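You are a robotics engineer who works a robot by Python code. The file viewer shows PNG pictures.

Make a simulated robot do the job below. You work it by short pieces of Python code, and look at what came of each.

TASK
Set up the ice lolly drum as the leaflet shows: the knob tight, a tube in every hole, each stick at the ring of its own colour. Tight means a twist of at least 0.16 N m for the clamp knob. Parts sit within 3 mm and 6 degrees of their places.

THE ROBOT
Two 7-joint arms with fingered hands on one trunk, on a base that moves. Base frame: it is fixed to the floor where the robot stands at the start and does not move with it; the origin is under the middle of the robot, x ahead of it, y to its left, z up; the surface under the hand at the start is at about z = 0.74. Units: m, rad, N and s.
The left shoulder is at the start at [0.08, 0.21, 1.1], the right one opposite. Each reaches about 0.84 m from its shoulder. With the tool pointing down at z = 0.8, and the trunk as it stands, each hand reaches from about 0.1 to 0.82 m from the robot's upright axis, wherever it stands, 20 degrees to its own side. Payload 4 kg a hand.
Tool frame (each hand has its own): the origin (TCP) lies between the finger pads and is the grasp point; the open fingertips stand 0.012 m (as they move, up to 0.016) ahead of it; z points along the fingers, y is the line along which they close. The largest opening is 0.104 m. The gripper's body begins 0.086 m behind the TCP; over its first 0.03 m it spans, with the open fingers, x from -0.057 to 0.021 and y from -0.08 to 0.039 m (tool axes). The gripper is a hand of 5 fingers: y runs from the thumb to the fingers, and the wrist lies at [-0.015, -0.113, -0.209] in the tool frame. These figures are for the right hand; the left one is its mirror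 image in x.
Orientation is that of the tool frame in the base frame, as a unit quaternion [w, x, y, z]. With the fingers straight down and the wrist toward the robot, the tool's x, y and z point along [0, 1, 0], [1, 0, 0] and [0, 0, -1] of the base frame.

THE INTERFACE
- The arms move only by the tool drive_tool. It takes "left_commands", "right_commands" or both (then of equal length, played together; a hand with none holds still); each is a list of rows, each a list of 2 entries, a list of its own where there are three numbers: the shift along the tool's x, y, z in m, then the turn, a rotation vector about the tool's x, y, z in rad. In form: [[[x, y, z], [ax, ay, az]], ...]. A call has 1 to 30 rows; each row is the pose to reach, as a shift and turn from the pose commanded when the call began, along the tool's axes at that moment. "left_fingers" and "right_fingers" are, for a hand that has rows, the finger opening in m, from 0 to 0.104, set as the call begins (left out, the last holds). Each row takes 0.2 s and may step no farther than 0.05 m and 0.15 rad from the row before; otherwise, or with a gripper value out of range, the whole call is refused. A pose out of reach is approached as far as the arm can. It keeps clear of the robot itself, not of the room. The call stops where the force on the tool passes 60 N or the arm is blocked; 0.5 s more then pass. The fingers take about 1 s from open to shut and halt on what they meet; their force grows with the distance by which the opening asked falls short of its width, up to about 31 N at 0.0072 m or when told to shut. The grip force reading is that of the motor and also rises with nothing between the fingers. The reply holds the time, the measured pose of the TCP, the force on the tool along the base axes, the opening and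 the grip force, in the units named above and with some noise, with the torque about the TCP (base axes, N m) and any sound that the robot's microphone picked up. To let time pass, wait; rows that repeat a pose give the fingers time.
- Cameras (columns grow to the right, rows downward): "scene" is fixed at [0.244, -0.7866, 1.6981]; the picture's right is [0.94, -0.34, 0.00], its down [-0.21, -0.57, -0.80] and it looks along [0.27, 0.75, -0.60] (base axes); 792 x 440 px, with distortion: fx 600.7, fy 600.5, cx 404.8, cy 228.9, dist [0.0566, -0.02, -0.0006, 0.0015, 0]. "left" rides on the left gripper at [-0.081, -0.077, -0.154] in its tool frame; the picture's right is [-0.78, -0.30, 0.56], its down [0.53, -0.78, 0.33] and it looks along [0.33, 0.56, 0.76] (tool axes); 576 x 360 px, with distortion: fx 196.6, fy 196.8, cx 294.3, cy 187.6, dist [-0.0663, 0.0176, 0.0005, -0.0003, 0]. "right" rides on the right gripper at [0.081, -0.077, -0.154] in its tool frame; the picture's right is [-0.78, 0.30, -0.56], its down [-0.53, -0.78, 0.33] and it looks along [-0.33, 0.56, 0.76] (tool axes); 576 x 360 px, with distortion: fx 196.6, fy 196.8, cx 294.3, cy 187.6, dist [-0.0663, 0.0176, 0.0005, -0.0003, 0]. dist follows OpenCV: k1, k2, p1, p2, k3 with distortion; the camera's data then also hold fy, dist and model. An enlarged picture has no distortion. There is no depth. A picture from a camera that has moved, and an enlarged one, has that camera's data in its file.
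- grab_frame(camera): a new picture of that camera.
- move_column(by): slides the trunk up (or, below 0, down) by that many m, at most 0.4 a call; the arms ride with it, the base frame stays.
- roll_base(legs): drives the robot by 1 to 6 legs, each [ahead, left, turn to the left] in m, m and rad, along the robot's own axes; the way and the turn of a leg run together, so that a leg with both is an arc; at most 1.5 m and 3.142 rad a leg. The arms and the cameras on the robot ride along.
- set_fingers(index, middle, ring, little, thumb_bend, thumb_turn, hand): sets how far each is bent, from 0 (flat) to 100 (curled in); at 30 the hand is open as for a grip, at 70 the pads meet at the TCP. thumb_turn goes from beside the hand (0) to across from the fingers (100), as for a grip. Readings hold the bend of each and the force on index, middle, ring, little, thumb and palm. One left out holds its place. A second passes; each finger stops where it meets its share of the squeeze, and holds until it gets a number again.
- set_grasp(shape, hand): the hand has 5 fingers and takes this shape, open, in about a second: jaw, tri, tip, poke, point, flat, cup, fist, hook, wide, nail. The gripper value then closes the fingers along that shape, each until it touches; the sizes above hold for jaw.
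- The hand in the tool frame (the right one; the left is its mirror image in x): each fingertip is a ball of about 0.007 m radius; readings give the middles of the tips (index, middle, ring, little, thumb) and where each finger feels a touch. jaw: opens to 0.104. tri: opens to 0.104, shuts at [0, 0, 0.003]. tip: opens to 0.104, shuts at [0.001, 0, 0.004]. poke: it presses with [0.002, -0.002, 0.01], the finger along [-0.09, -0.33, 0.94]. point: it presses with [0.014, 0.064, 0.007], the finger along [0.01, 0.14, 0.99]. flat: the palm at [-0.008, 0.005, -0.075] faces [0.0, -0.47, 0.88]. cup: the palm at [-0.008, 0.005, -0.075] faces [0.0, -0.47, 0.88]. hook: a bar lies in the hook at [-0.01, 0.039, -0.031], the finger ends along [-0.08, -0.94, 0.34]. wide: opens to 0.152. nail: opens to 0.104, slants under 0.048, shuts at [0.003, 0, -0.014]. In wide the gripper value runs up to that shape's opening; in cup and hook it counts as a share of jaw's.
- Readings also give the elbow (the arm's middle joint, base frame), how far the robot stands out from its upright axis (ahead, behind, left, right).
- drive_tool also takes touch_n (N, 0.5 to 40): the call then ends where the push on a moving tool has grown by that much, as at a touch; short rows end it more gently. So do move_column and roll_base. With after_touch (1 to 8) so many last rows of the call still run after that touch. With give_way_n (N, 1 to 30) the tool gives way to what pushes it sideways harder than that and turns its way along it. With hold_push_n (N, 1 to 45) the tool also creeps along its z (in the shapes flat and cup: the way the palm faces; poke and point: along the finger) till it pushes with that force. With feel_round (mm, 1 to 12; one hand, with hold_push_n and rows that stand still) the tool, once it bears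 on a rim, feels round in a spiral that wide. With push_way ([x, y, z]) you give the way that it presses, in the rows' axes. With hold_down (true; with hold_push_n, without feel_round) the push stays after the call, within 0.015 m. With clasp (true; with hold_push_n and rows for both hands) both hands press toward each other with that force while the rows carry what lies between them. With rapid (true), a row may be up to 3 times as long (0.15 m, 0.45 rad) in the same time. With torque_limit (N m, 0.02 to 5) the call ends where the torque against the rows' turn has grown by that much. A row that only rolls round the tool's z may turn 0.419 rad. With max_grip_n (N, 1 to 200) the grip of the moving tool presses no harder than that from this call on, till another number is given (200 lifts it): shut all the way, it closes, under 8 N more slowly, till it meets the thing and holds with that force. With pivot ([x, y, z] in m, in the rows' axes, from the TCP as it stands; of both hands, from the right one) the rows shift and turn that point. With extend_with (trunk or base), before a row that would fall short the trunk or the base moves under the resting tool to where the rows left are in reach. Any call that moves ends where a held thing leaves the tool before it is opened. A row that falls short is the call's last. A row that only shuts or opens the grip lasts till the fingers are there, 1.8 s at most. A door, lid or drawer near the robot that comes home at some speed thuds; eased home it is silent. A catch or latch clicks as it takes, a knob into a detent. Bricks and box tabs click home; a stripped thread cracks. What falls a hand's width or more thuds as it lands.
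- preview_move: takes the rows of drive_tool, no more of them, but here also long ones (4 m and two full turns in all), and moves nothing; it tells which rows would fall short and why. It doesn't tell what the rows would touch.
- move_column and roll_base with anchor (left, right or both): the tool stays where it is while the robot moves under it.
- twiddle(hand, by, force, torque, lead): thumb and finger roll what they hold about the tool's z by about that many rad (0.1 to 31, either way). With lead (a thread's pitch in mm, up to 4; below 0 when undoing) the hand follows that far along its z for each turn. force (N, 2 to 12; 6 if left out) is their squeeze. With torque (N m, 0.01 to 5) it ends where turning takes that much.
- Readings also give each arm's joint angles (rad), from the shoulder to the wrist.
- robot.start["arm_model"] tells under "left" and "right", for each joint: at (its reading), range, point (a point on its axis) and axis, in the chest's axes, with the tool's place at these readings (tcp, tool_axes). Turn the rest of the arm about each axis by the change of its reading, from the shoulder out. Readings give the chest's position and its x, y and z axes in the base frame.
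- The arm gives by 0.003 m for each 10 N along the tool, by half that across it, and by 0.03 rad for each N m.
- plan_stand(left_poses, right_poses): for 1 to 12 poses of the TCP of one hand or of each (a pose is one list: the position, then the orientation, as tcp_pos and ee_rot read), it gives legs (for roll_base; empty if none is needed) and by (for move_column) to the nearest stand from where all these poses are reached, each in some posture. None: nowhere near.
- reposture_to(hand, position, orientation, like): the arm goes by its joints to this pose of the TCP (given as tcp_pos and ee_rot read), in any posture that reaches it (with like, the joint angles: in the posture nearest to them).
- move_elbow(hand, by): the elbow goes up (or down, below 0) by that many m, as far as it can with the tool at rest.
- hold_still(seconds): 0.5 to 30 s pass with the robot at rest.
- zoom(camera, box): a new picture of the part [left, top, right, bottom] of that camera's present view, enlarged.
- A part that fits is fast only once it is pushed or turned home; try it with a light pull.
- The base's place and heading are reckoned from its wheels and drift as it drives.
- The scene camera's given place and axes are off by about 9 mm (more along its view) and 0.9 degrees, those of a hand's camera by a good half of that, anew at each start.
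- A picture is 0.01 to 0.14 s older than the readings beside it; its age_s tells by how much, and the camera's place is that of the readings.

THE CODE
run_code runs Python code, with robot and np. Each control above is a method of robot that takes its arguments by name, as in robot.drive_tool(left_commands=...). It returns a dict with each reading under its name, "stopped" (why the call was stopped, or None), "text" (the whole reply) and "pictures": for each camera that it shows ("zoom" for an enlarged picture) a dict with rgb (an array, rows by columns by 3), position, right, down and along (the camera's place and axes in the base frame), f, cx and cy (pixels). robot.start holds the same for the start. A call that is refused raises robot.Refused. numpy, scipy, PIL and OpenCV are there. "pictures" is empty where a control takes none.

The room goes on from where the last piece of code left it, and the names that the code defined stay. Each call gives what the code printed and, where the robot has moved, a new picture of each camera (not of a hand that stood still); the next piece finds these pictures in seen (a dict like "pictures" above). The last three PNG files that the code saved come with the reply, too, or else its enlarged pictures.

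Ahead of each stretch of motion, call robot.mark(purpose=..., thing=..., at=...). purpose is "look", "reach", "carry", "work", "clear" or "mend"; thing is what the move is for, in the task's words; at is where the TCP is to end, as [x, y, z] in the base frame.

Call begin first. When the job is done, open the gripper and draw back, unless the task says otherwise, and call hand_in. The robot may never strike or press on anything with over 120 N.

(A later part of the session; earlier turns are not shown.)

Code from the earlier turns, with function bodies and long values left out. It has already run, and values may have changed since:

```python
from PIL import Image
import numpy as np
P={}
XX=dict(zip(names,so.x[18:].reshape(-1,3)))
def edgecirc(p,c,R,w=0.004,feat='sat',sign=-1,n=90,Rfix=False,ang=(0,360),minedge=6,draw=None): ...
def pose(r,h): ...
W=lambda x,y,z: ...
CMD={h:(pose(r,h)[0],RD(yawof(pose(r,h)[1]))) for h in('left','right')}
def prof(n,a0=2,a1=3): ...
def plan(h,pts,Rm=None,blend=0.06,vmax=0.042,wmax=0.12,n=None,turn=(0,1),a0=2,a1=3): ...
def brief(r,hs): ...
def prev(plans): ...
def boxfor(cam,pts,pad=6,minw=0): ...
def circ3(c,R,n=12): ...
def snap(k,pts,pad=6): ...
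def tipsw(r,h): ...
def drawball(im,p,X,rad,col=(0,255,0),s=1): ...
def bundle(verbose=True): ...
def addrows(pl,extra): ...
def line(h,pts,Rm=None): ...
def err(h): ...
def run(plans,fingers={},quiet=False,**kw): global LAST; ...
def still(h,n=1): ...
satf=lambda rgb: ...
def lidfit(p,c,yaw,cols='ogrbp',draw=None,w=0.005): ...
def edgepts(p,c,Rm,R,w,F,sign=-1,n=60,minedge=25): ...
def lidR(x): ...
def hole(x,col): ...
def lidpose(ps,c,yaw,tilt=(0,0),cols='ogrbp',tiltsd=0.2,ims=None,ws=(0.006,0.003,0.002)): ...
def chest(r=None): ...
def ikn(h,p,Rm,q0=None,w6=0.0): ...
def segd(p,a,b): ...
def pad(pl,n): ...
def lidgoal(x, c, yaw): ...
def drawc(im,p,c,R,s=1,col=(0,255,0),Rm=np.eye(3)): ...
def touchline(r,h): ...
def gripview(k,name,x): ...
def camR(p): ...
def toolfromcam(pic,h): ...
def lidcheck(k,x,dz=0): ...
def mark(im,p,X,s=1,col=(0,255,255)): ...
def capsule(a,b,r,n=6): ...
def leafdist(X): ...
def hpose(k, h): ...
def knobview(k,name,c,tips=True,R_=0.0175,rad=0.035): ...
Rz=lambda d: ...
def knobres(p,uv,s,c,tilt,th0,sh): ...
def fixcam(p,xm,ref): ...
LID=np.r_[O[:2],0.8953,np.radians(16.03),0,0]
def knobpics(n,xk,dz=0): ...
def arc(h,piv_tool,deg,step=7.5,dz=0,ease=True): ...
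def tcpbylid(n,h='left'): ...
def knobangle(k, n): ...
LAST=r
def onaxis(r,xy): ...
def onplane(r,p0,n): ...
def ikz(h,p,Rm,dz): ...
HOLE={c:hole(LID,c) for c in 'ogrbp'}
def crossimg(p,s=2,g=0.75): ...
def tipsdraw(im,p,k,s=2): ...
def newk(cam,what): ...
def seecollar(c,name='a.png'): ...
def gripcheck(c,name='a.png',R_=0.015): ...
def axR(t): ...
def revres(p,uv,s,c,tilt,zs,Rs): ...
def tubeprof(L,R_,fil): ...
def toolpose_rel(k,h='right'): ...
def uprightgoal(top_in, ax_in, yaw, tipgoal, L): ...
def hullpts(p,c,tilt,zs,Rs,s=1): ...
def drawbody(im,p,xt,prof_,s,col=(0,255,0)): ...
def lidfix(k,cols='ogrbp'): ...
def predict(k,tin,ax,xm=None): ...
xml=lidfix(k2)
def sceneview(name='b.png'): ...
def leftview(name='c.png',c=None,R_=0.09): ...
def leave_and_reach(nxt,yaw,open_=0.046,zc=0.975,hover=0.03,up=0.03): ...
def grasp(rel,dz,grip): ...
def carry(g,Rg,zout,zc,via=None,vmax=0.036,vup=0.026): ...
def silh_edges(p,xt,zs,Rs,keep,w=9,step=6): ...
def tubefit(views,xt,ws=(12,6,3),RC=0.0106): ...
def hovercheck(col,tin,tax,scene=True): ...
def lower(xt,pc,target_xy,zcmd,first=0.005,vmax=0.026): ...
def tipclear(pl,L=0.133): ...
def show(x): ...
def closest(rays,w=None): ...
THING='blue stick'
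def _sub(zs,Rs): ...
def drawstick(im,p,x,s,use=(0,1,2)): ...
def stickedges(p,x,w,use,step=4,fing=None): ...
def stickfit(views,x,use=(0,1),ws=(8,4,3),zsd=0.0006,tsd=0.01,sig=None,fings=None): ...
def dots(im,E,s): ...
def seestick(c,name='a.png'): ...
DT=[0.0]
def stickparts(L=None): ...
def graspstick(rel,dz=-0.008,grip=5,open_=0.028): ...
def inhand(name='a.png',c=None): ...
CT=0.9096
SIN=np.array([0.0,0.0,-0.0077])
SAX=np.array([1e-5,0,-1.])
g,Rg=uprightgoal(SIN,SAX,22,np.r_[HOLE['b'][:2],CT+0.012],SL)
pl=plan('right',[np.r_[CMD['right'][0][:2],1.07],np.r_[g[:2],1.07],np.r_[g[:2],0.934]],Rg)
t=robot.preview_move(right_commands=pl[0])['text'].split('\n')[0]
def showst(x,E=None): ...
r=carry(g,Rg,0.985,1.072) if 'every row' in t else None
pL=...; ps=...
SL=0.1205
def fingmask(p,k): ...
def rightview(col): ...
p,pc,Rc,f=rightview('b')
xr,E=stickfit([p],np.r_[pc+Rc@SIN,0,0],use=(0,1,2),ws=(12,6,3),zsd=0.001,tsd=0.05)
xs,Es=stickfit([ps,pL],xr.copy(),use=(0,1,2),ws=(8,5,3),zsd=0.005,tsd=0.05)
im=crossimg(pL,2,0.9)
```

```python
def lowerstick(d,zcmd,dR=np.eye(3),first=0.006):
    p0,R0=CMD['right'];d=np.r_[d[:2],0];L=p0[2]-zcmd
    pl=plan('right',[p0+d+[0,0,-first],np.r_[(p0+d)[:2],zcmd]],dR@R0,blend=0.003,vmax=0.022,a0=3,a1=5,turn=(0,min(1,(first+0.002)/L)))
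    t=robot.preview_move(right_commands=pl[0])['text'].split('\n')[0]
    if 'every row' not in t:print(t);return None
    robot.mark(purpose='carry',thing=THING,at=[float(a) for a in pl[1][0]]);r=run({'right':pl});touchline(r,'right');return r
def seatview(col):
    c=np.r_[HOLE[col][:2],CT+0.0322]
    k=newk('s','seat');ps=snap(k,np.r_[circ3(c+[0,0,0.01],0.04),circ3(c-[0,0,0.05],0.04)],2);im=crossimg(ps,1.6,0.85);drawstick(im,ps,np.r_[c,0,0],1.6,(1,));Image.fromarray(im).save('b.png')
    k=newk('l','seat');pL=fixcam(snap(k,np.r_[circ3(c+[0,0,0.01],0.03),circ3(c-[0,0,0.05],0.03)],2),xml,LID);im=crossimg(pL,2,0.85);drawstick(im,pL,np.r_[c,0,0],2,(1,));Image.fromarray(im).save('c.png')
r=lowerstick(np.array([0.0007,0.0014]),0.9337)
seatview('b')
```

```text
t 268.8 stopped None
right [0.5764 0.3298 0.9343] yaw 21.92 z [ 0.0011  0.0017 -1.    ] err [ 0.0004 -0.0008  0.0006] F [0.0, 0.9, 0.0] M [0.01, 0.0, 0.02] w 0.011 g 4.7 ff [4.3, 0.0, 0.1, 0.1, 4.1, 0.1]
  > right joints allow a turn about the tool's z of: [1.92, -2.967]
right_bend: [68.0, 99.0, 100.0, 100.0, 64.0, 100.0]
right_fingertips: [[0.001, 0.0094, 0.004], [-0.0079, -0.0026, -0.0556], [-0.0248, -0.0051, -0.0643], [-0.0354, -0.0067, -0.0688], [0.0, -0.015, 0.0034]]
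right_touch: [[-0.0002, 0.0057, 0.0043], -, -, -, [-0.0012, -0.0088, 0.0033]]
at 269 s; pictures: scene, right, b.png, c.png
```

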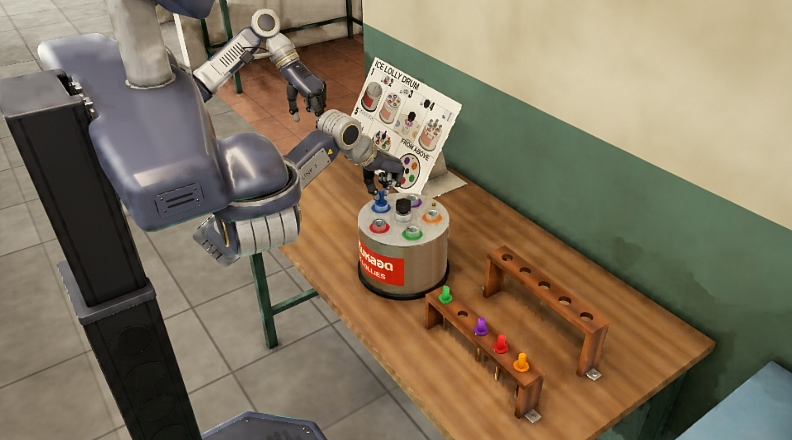

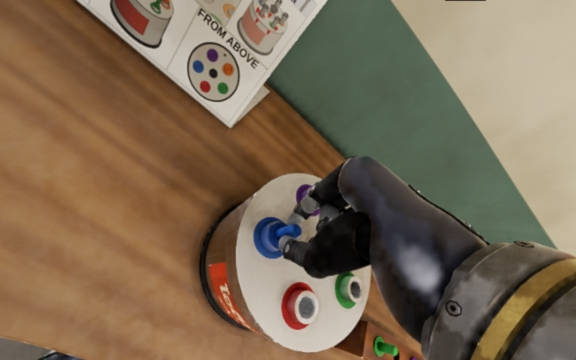

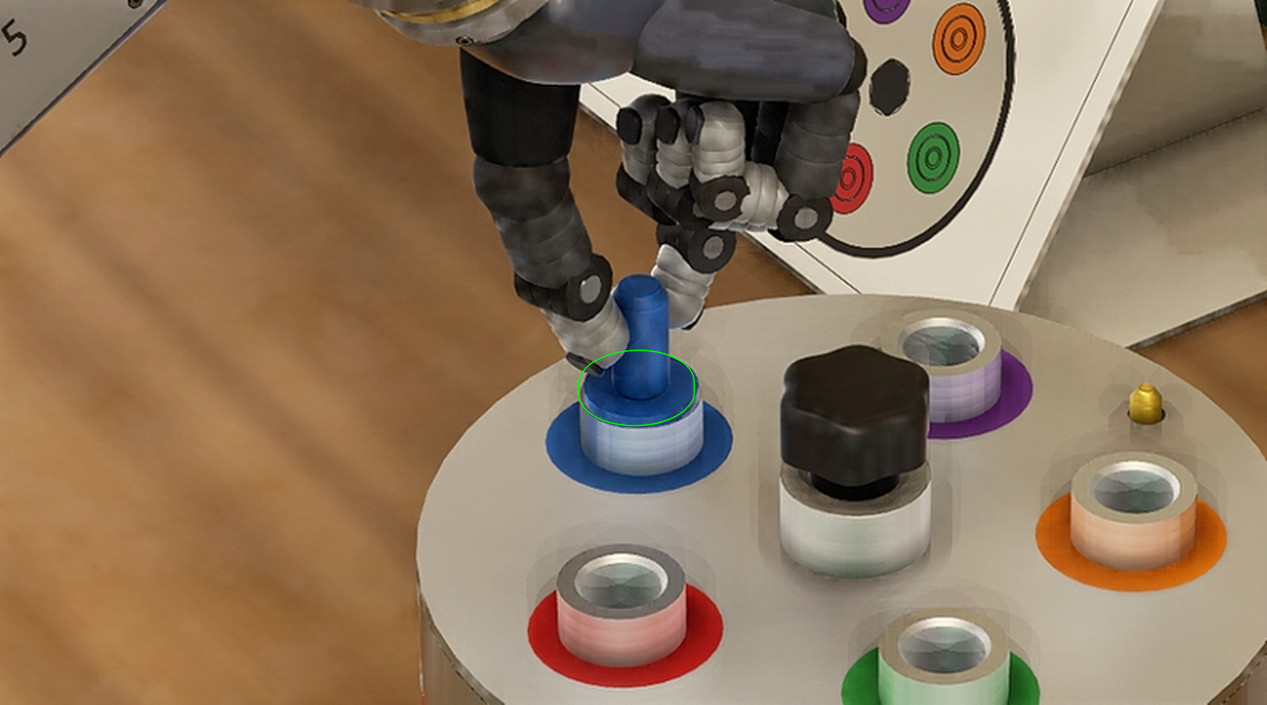

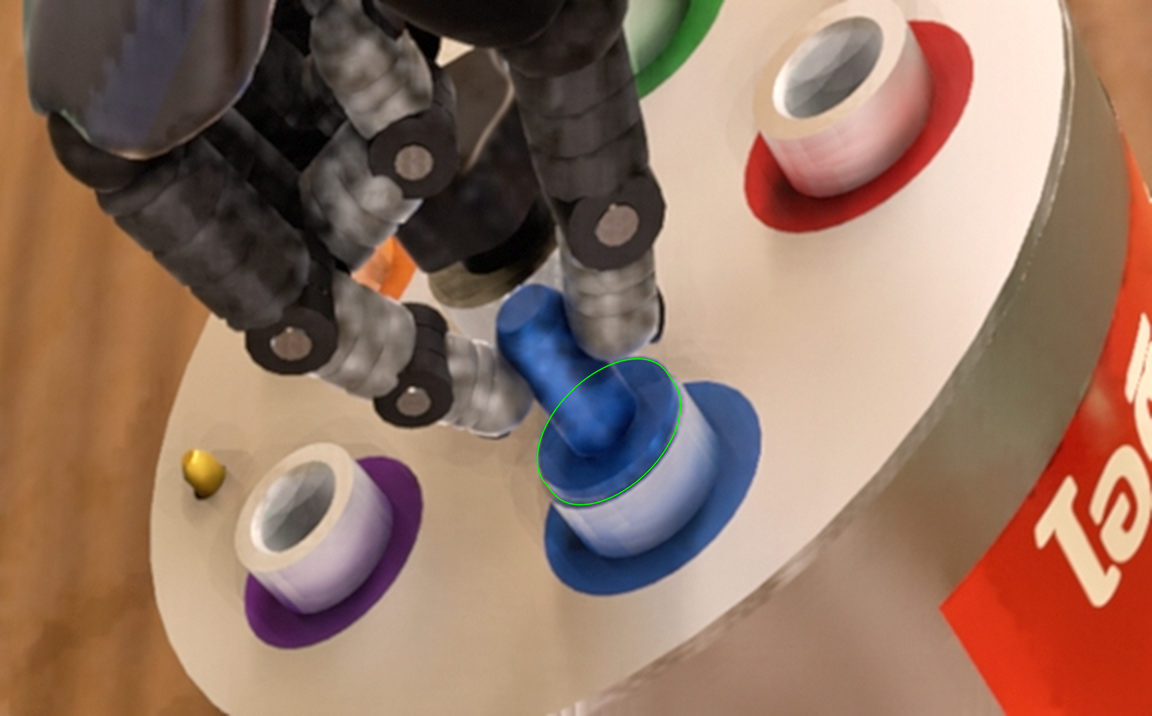

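```python
NEXTTHING='purple stick'
r=leave_and_reach(XX['sp'],12,open_=0.03,zc=0.998,up=0.032,hover=0.026)
THING='purple stick'
if r is not None:
    DT[0]=0.0;rel=seestick(XX['sp']);p2=leftview('b.png')
```

```text
t 273.9 stopped None
right [ 0.6566 -0.0567  0.8945] yaw 11.86 z [ 0.0041  0.0018 -1.    ] err [ 0.0017 -0.0007 -0.0002] F [0.1, 0.0, -0.7] M [0.01, 0.0, -0.03] w 0.0314 g 0.0 ff [0.0, 0.0, 0.0, 0.1, 0.0, 0.1]
  > right joints allow a turn about the tool's z of: [3.84, -0.698]
stick [ 0.6568 -0.0563  0.8693] [-0.015  -0.0151] cam tcp [ 0.6555 -0.0569  0.896 ] read [ 0.6566 -0.0567  0.8945] rel [ 0.0013  0.0006 -0.0267]
at 274 s; pictures: scene, right, a.png, b.png
```

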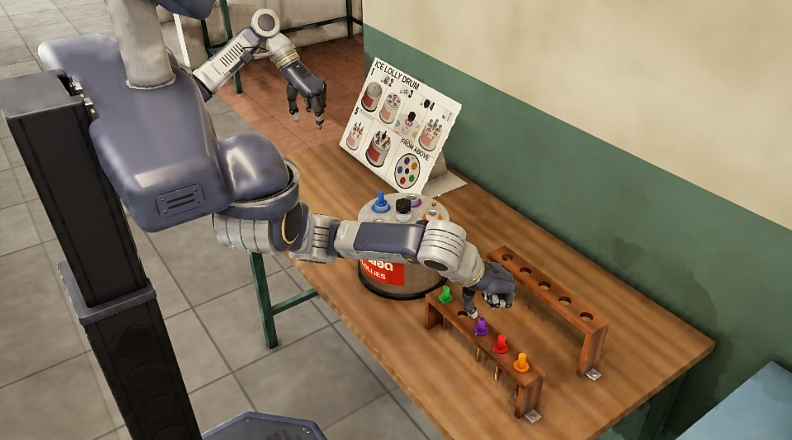

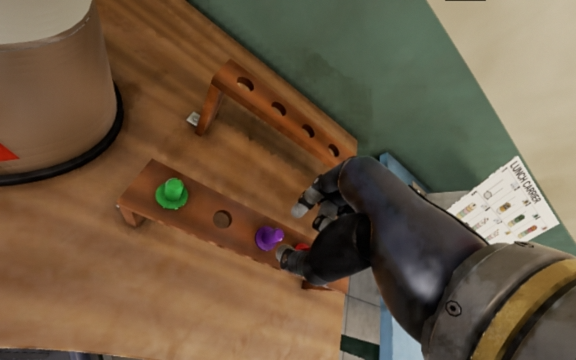

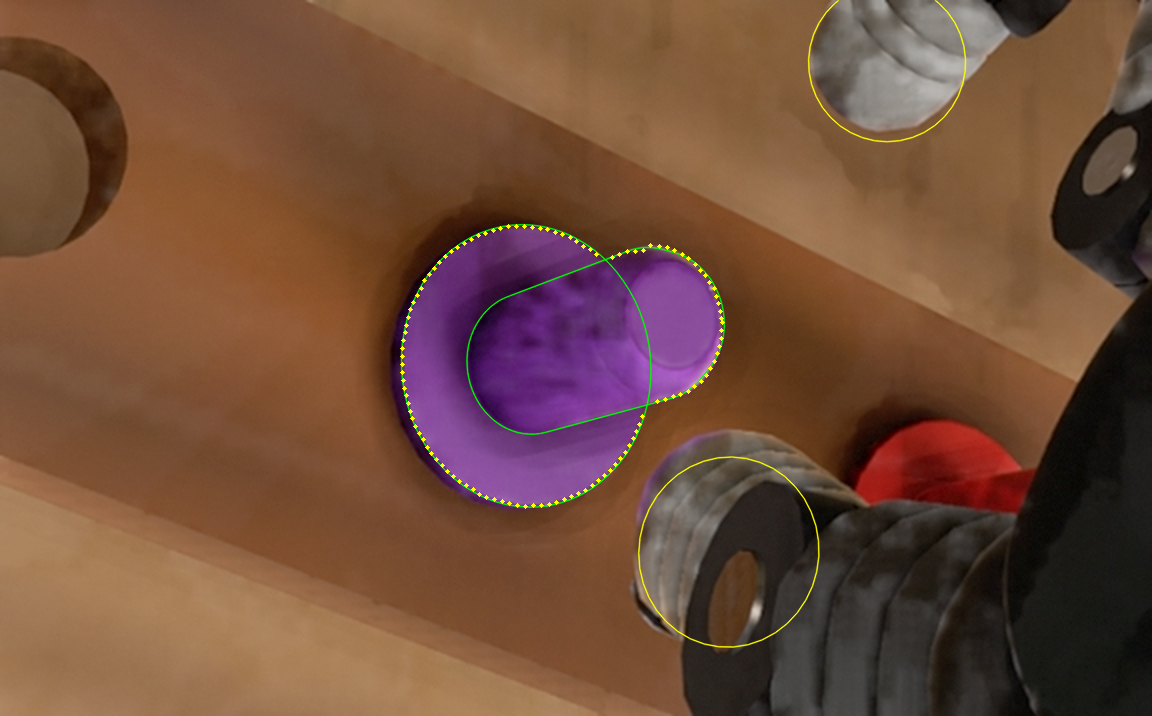

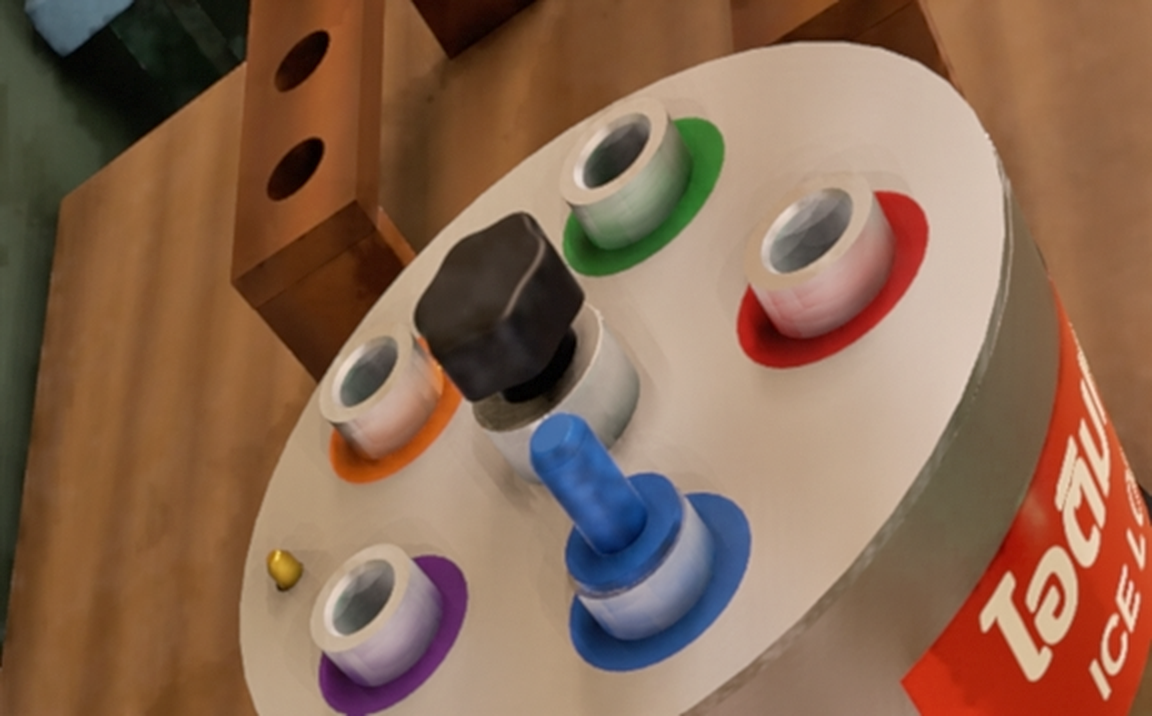

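```python
SIN=np.array([0.0,-0.001,-0.0076]);SL=0.1215
def hoverstick(col):
    global p,ps,pL
    DT[0]=0.003
    p,pc,Rc,f=rightview(col);x0=np.r_[pc+Rc@SIN,0,0]
    ks=newk('s','ins');ps=snap(ks,[x0[:3]+[0,0,0.01],HOLE[col]-[0,0,0.01]],3)
    kl=newk('l','ins');pL=fixcam(snap(kl,[x0[:3],HOLE[col]-[0,0,0.01]],8),xml,LID)
    print('collar (right)',f,'hole',HOLE[col],'tcp',pc)
    xr,E=stickfit([p],x0,use=(0,1,2),ws=(12,6,3),zsd=0.001,tsd=0.05)
    print('right only: top',xr[:3],np.degrees(xr[3:]),'top-collar',xr[:3]-f[0],'tip-collar',xr[:3]-axR(xr[3:])[:,2]*SL-f[0],'in hand',Rc.T@(xr[:3]-pc))
    x1=xr.copy();x1[:2]+=HOLE[col][:2]-f[0][:2]
    xs,Es=stickfit([ps,pL],x1,use=(0,1,2),ws=(10,6,3),zsd=0.005,tsd=0.05)
    print('side: top',xs[:3],np.degrees(xs[3:]),'top-hole',xs[:3]-HOLE[col],'tip-hole',xs[:3]-axR(xs[3:])[:,2]*SL-HOLE[col])
    im=crossimg(p,2,0.9);drawstick(im,p,xr,2);dots(im,E[0],2);drawc(im,p,f[0],f[1],2);Image.fromarray(im).save('a.png')
    im=crossimg(ps,1.6,0.9);drawstick(im,ps,xs,1.6);dots(im,Es[0],1.6);drawc(im,ps,np.r_[HOLE[col][:2],CT],0.015,1.6);Image.fromarray(im).save('b.png')
    im=crossimg(pL,2,0.9);drawstick(im,pL,xs,2);dots(im,Es[1],2);drawc(im,pL,np.r_[HOLE[col][:2],CT],0.015,2);Image.fromarray(im).save('c.png')
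    return xr,xs,f[0]
def fetchstick(col,rel,yaw,zc,zout=0.985):
    r=graspstick(rel,open_=0.03)
    if not 0.009<r['right_gripper_width']<0.015:print('odd width');return None
    g,Rg=uprightgoal(SIN,SAX,yaw,np.r_[HOLE[col][:2],CT+0.013],SL)
    r=carry(g,Rg,zout,zc)
    if r is None or r['stopped']:return None
    return hoverstick(col)
res=fetchstick('p',rel,16,1.06)
```

```text
t 276.9 stopped None
right [ 0.6564 -0.0561  0.8602] yaw 11.77 z [ 0.0016 -0.0013 -1.    ] err [ 0.0002 -0.0007  0.0002] F [0.2, 0.1, 0.3] M [-0.01, -0.03, 0.01] w 0.0101 g 5.3 ff [4.5, 0.1, 0.0, 0.0, 4.3, 0.0]
  > right joints allow a turn about the tool's z of: [3.665, -0.873]
right_bend: [67.0, 96.0, 98.0, 99.0, 65.0, 100.0]
right_fingertips: [[0.0012, 0.01, 0.0039], [-0.0077, -0.0037, -0.0525], [-0.0254, -0.0066, -0.06], [-0.0359, -0.0085, -0.0666], [-0.0002, -0.0135, 0.0031]]
right_touch: [[0.0013, 0.0048, 0.0038], -, -, -, [0.0003, -0.0076, 0.0032]]
t 281.6 stopped None
right [0.6562 0.3275 1.0361] yaw 15.85 z [-0.0004  0.0028 -1.    ] err [ 0.0023  0.0007 -0.0004] F [0.2, -0.5, -0.4] M [-0.01, -0.03, 0.0] w 0.01 g 5.1 ff [4.3, 0.0, 0.0, 0.0, 4.4, 0.0]
  > right joints allow a turn about the tool's z of: [1.571, -2.269]
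right_bend: [67.0, 99.0, 100.0, 100.0, 65.0, 100.0]
right_fingertips: [[0.0012, 0.01, 0.0039], [-0.0079, -0.0043, -0.0575], [-0.0251, -0.0059, -0.0639], [-0.0357, -0.0065, -0.0693], [-0.0002, -0.0135, 0.0031]]
right_touch: [[0.0007, 0.0064, 0.0041], -, -, -, [-0.0006, -0.0083, 0.0033]]
collar (right) (array([0.6528, 0.3277, 0.9096]), np.float64(0.014895513908884571), np.float64(0.9333333333333333)) hole [0.653  0.3266 0.8953] tcp [0.6555 0.3279 1.036 ]
right only: top [0.6559 0.3275 1.0434] [-0.2858  0.5541] top-collar [ 0.0031 -0.0002  0.1338] tip-collar [ 0.002  -0.0008  0.0123] in hand [-0.0005  0.0003 -0.0074]
side: top [0.6553 0.3259 1.0451] [0.2197 1.0313] top-hole [ 0.0023 -0.0007  0.1498] tip-hole [ 0.0001 -0.0002  0.0283]
at 282 s; pictures: scene, right, a.png, b.png, c.png
```

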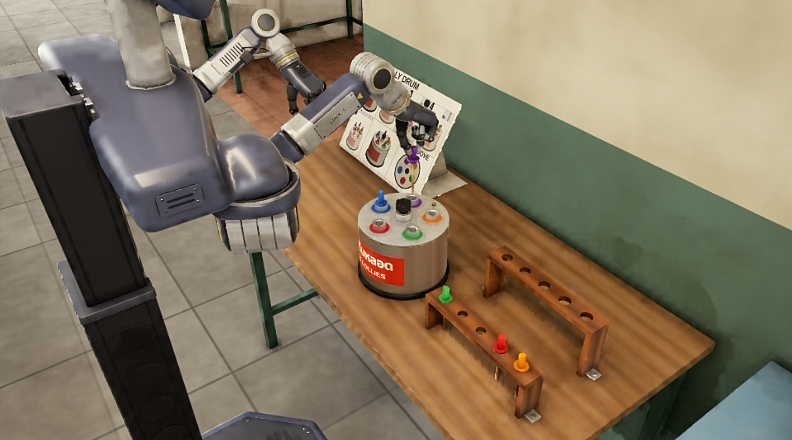

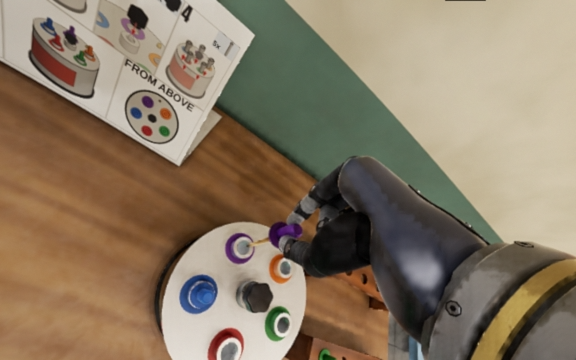

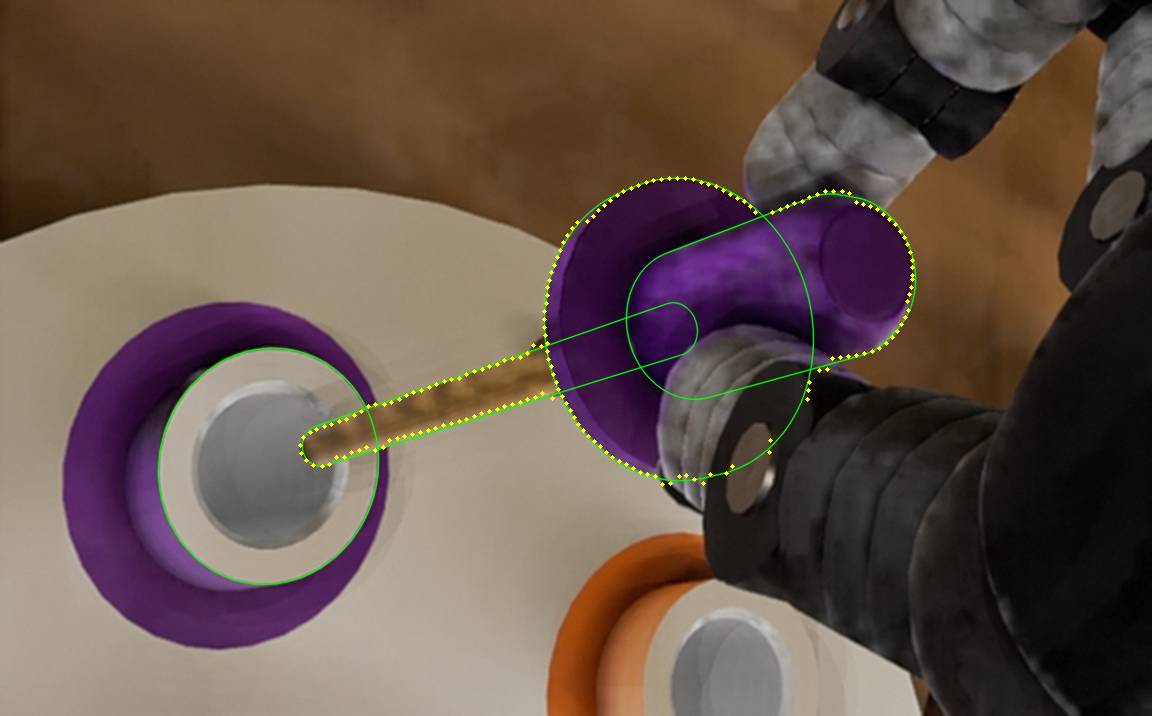

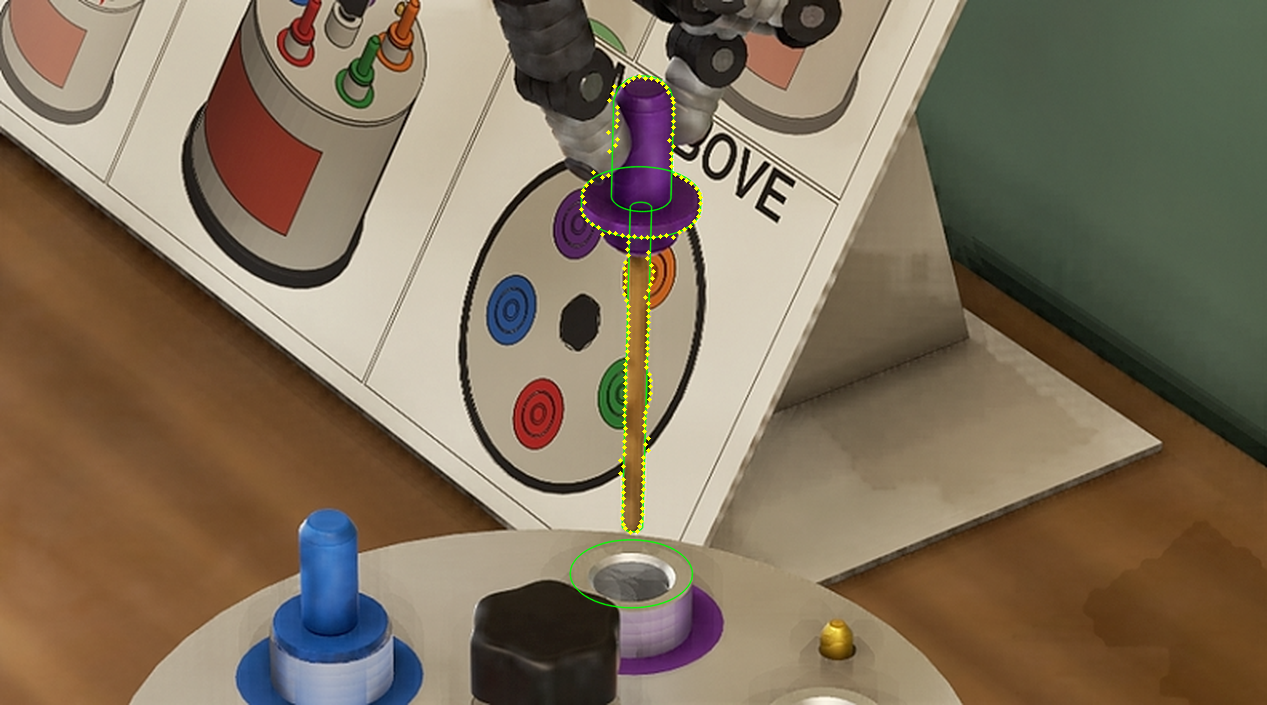

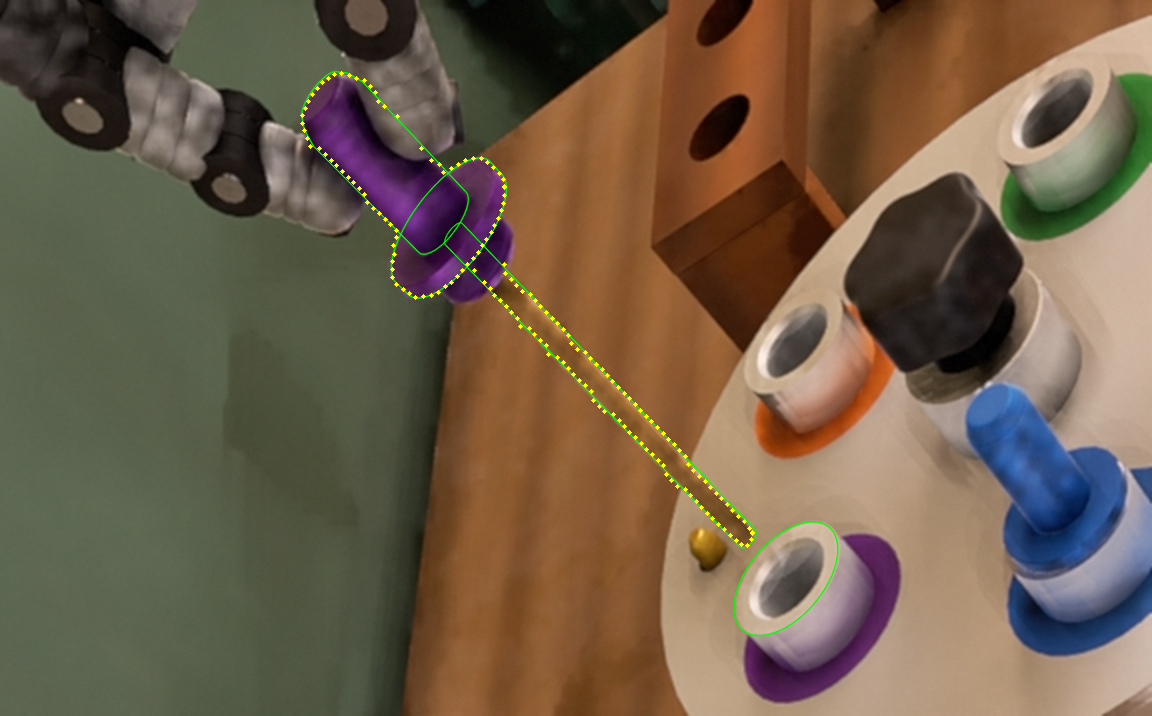

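```python
r=lowerstick(np.array([-0.0021,0.0003]),0.9337)
seatview('p')
```

```text
t 283.7 stopped None
right [0.6525 0.3274 0.9338] yaw 15.85 z [-0.0004  0.0028 -1.    ] err [0.0007 0.0003 0.0001] F [0.0, 0.7, 0.6] M [0.0, -0.02, 0.01] w 0.01 g 5.1 ff [5.2, 0.0, 0.0, 0.1, 4.7, 0.0]
  > right joints allow a turn about the tool's z of: [1.571, -2.269]
right_bend: [66.0, 100.0, 100.0, 100.0, 65.0, 100.0]
right_fingertips: [[0.0009, 0.0108, 0.0043], [-0.008, -0.0025, -0.0576], [-0.0242, -0.0049, -0.0637], [-0.0357, -0.0065, -0.0693], [0.0007, -0.0145, 0.0027]]
right_touch: [[-0.0005, 0.0056, 0.0038], -, -, -, [-0.0003, -0.0076, 0.0025]]
at 284 s; pictures: scene, right, b.png, c.png
```

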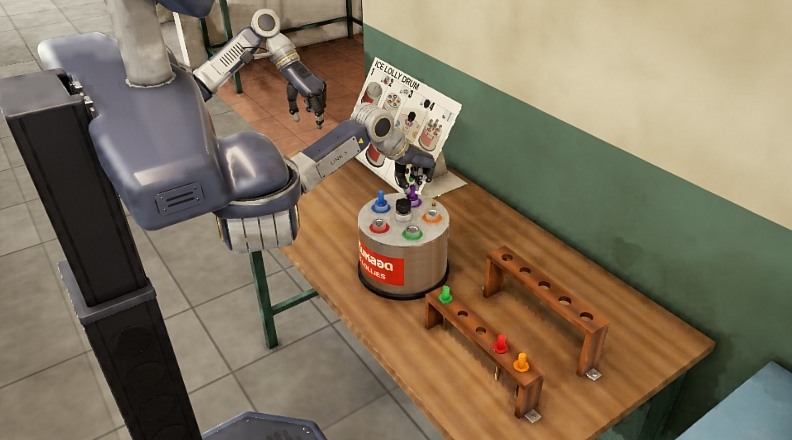

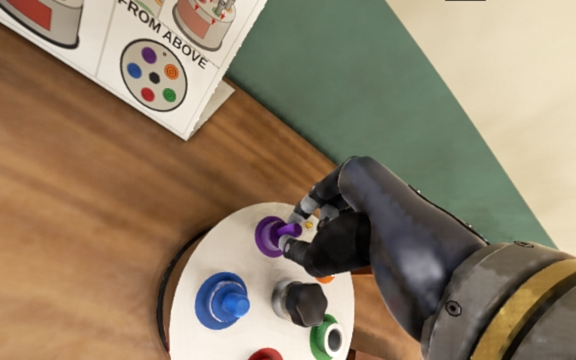

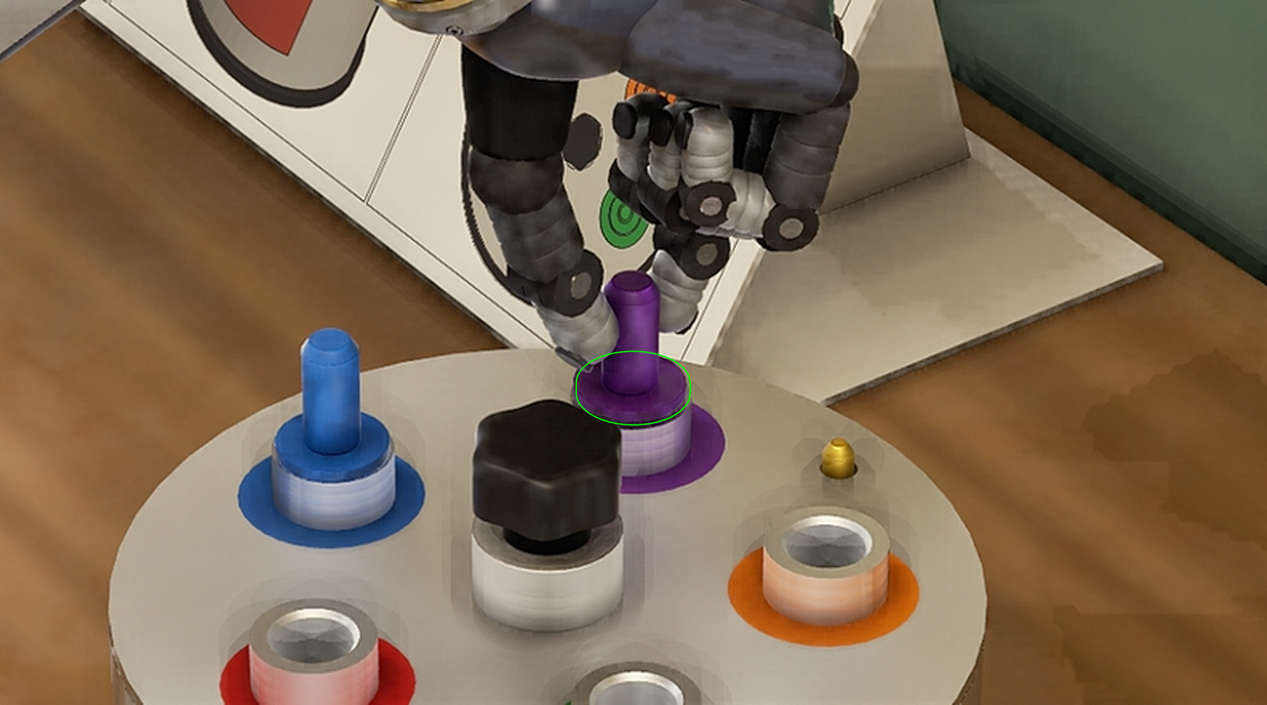

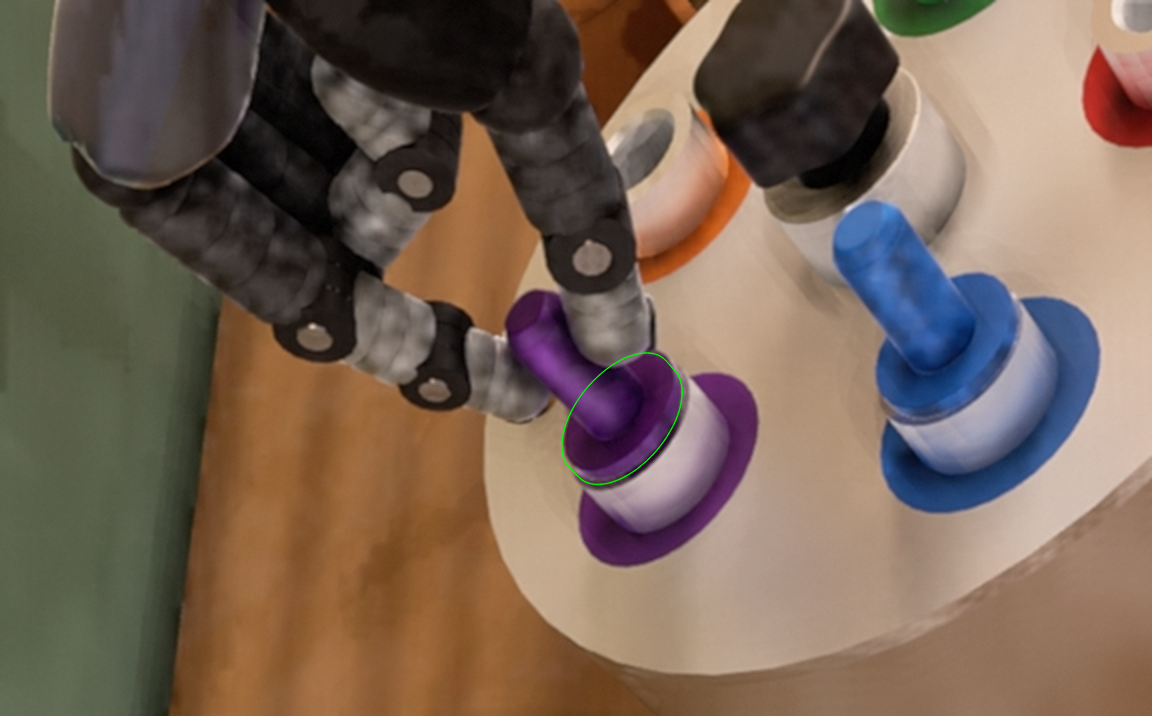

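```python
NEXTTHING='orange stick'
r=leave_and_reach(XX['so'],8,open_=0.03,zc=0.998,up=0.032,hover=0.026)
THING='orange stick'
if r is not None:
    DT[0]=0.0;rel=seestick(XX['so']);p2=leftview('b.png')
```

```text
t 289.5 stopped None
right [ 0.6857 -0.1608  0.8946] yaw 8.11 z [-0.0002  0.0028 -1.    ] err [ 0.0001  0.0003 -0.0001] F [-0.2, 0.1, 0.3] M [0.02, 0.01, -0.04] w 0.0281 g 0.1 ff [0.0, 0.0, 0.0, 0.1, 0.0, 0.0]
  > right joints allow a turn about the tool's z of: [3.665, -2.094]
stick [ 0.6868 -0.1612  0.868 ] [ 0.0023 -0.0408] cam tcp [ 0.6852 -0.1607  0.8934] read [ 0.6857 -0.1608  0.8946] rel [ 0.0016 -0.0004 -0.0254]
at 289 s; pictures: scene, right, a.png, b.png
```

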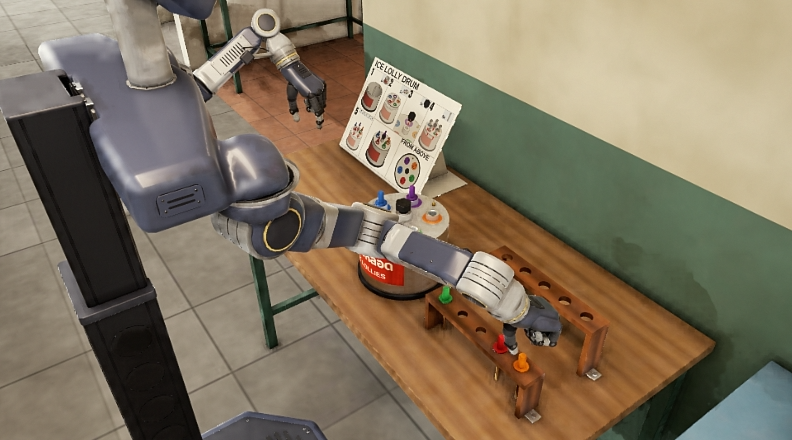

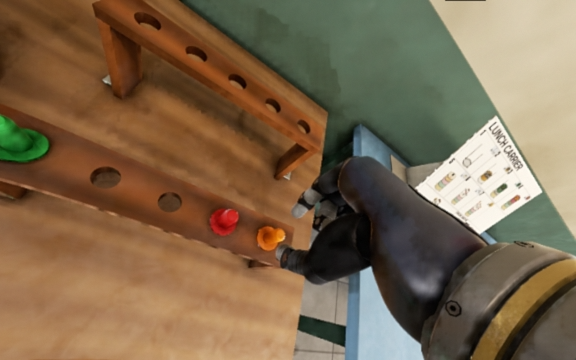

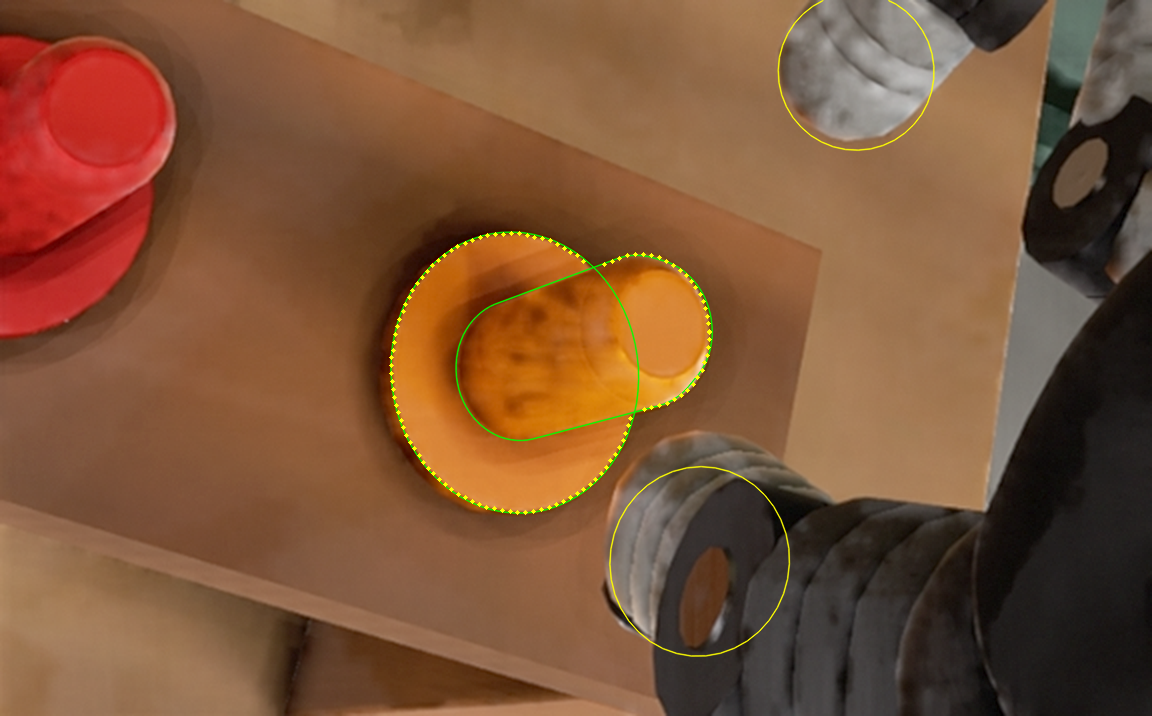

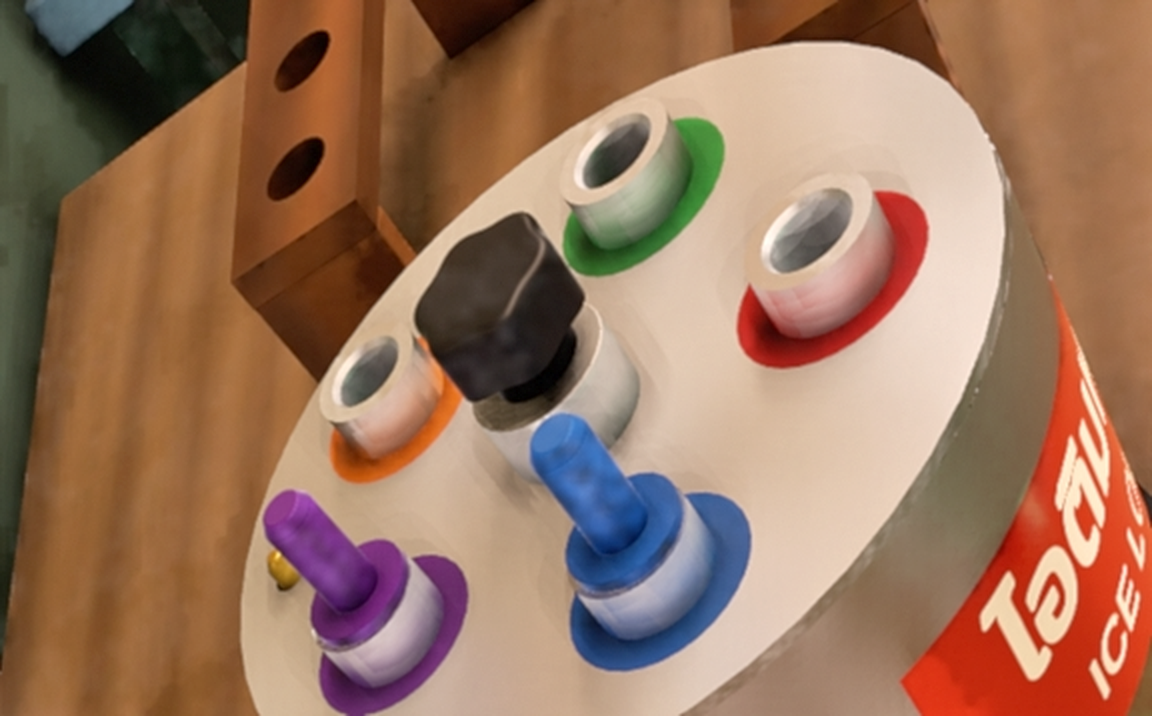

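```python
SIN=np.array([0.0,-0.0003,-0.0076])
res=fetchstick('o',rel,18,1.054)
```

```text
t 292.5 stopped None
right [ 0.6881 -0.1609  0.8612] yaw 8.11 z [-0.0002  0.0028 -1.    ] err [ 0.0009  0.0006 -0.0001] F [1.4, -0.2, 1.4] M [-0.01, -0.01, 0.01] w 0.0054 g 5.0 ff [5.8, 0.1, 0.0, 0.0, 5.5, 0.0]
  > right joints allow a turn about the tool's z of: [3.665, -2.094]
right_bend: [66.0, 96.0, 98.0, 99.0, 65.0, 100.0]
right_fingertips: [[0.0016, 0.0089, 0.0047], [-0.0095, -0.0039, -0.0529], [-0.0258, -0.0073, -0.0598], [-0.0359, -0.0074, -0.0653], [0.0004, -0.0144, 0.0026]]
right_touch: [[0.0006, 0.0048, 0.0051], -, -, -, [-0.0001, -0.0098, 0.0035]]
odd width
at 293 s; pictures: scene, right
```

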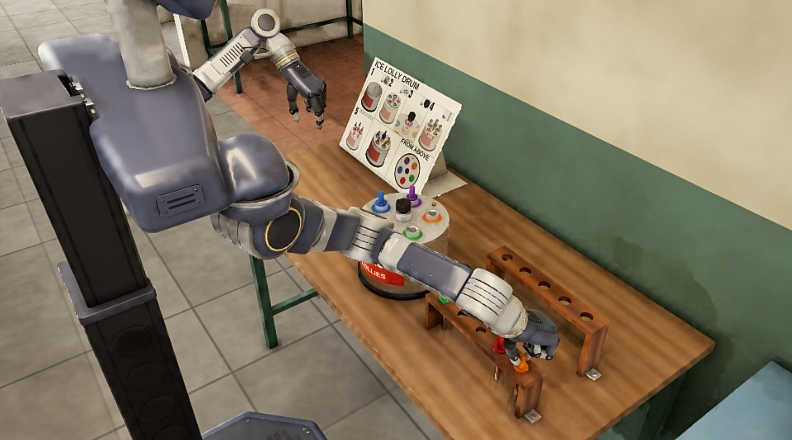

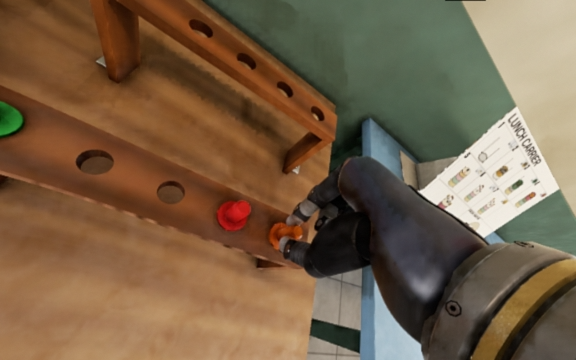

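```python
DT[0]=0.0;sin_,sax=inhand()
k=newk('s','st');ps=snap(k,np.r_[circ3(XX['so']+[0,0,0.03],0.04),circ3(XX['so']-[0,0,0.04],0.04)],2);Image.fromarray(crossimg(ps,1.6,0.85)).save('b.png')
```

```text
top in hand [-0.0007 -0.0013 -0.0079] axis [ 0.0135  0.0067 -0.9999]
at 293 s; pictures: a.png, b.png
```

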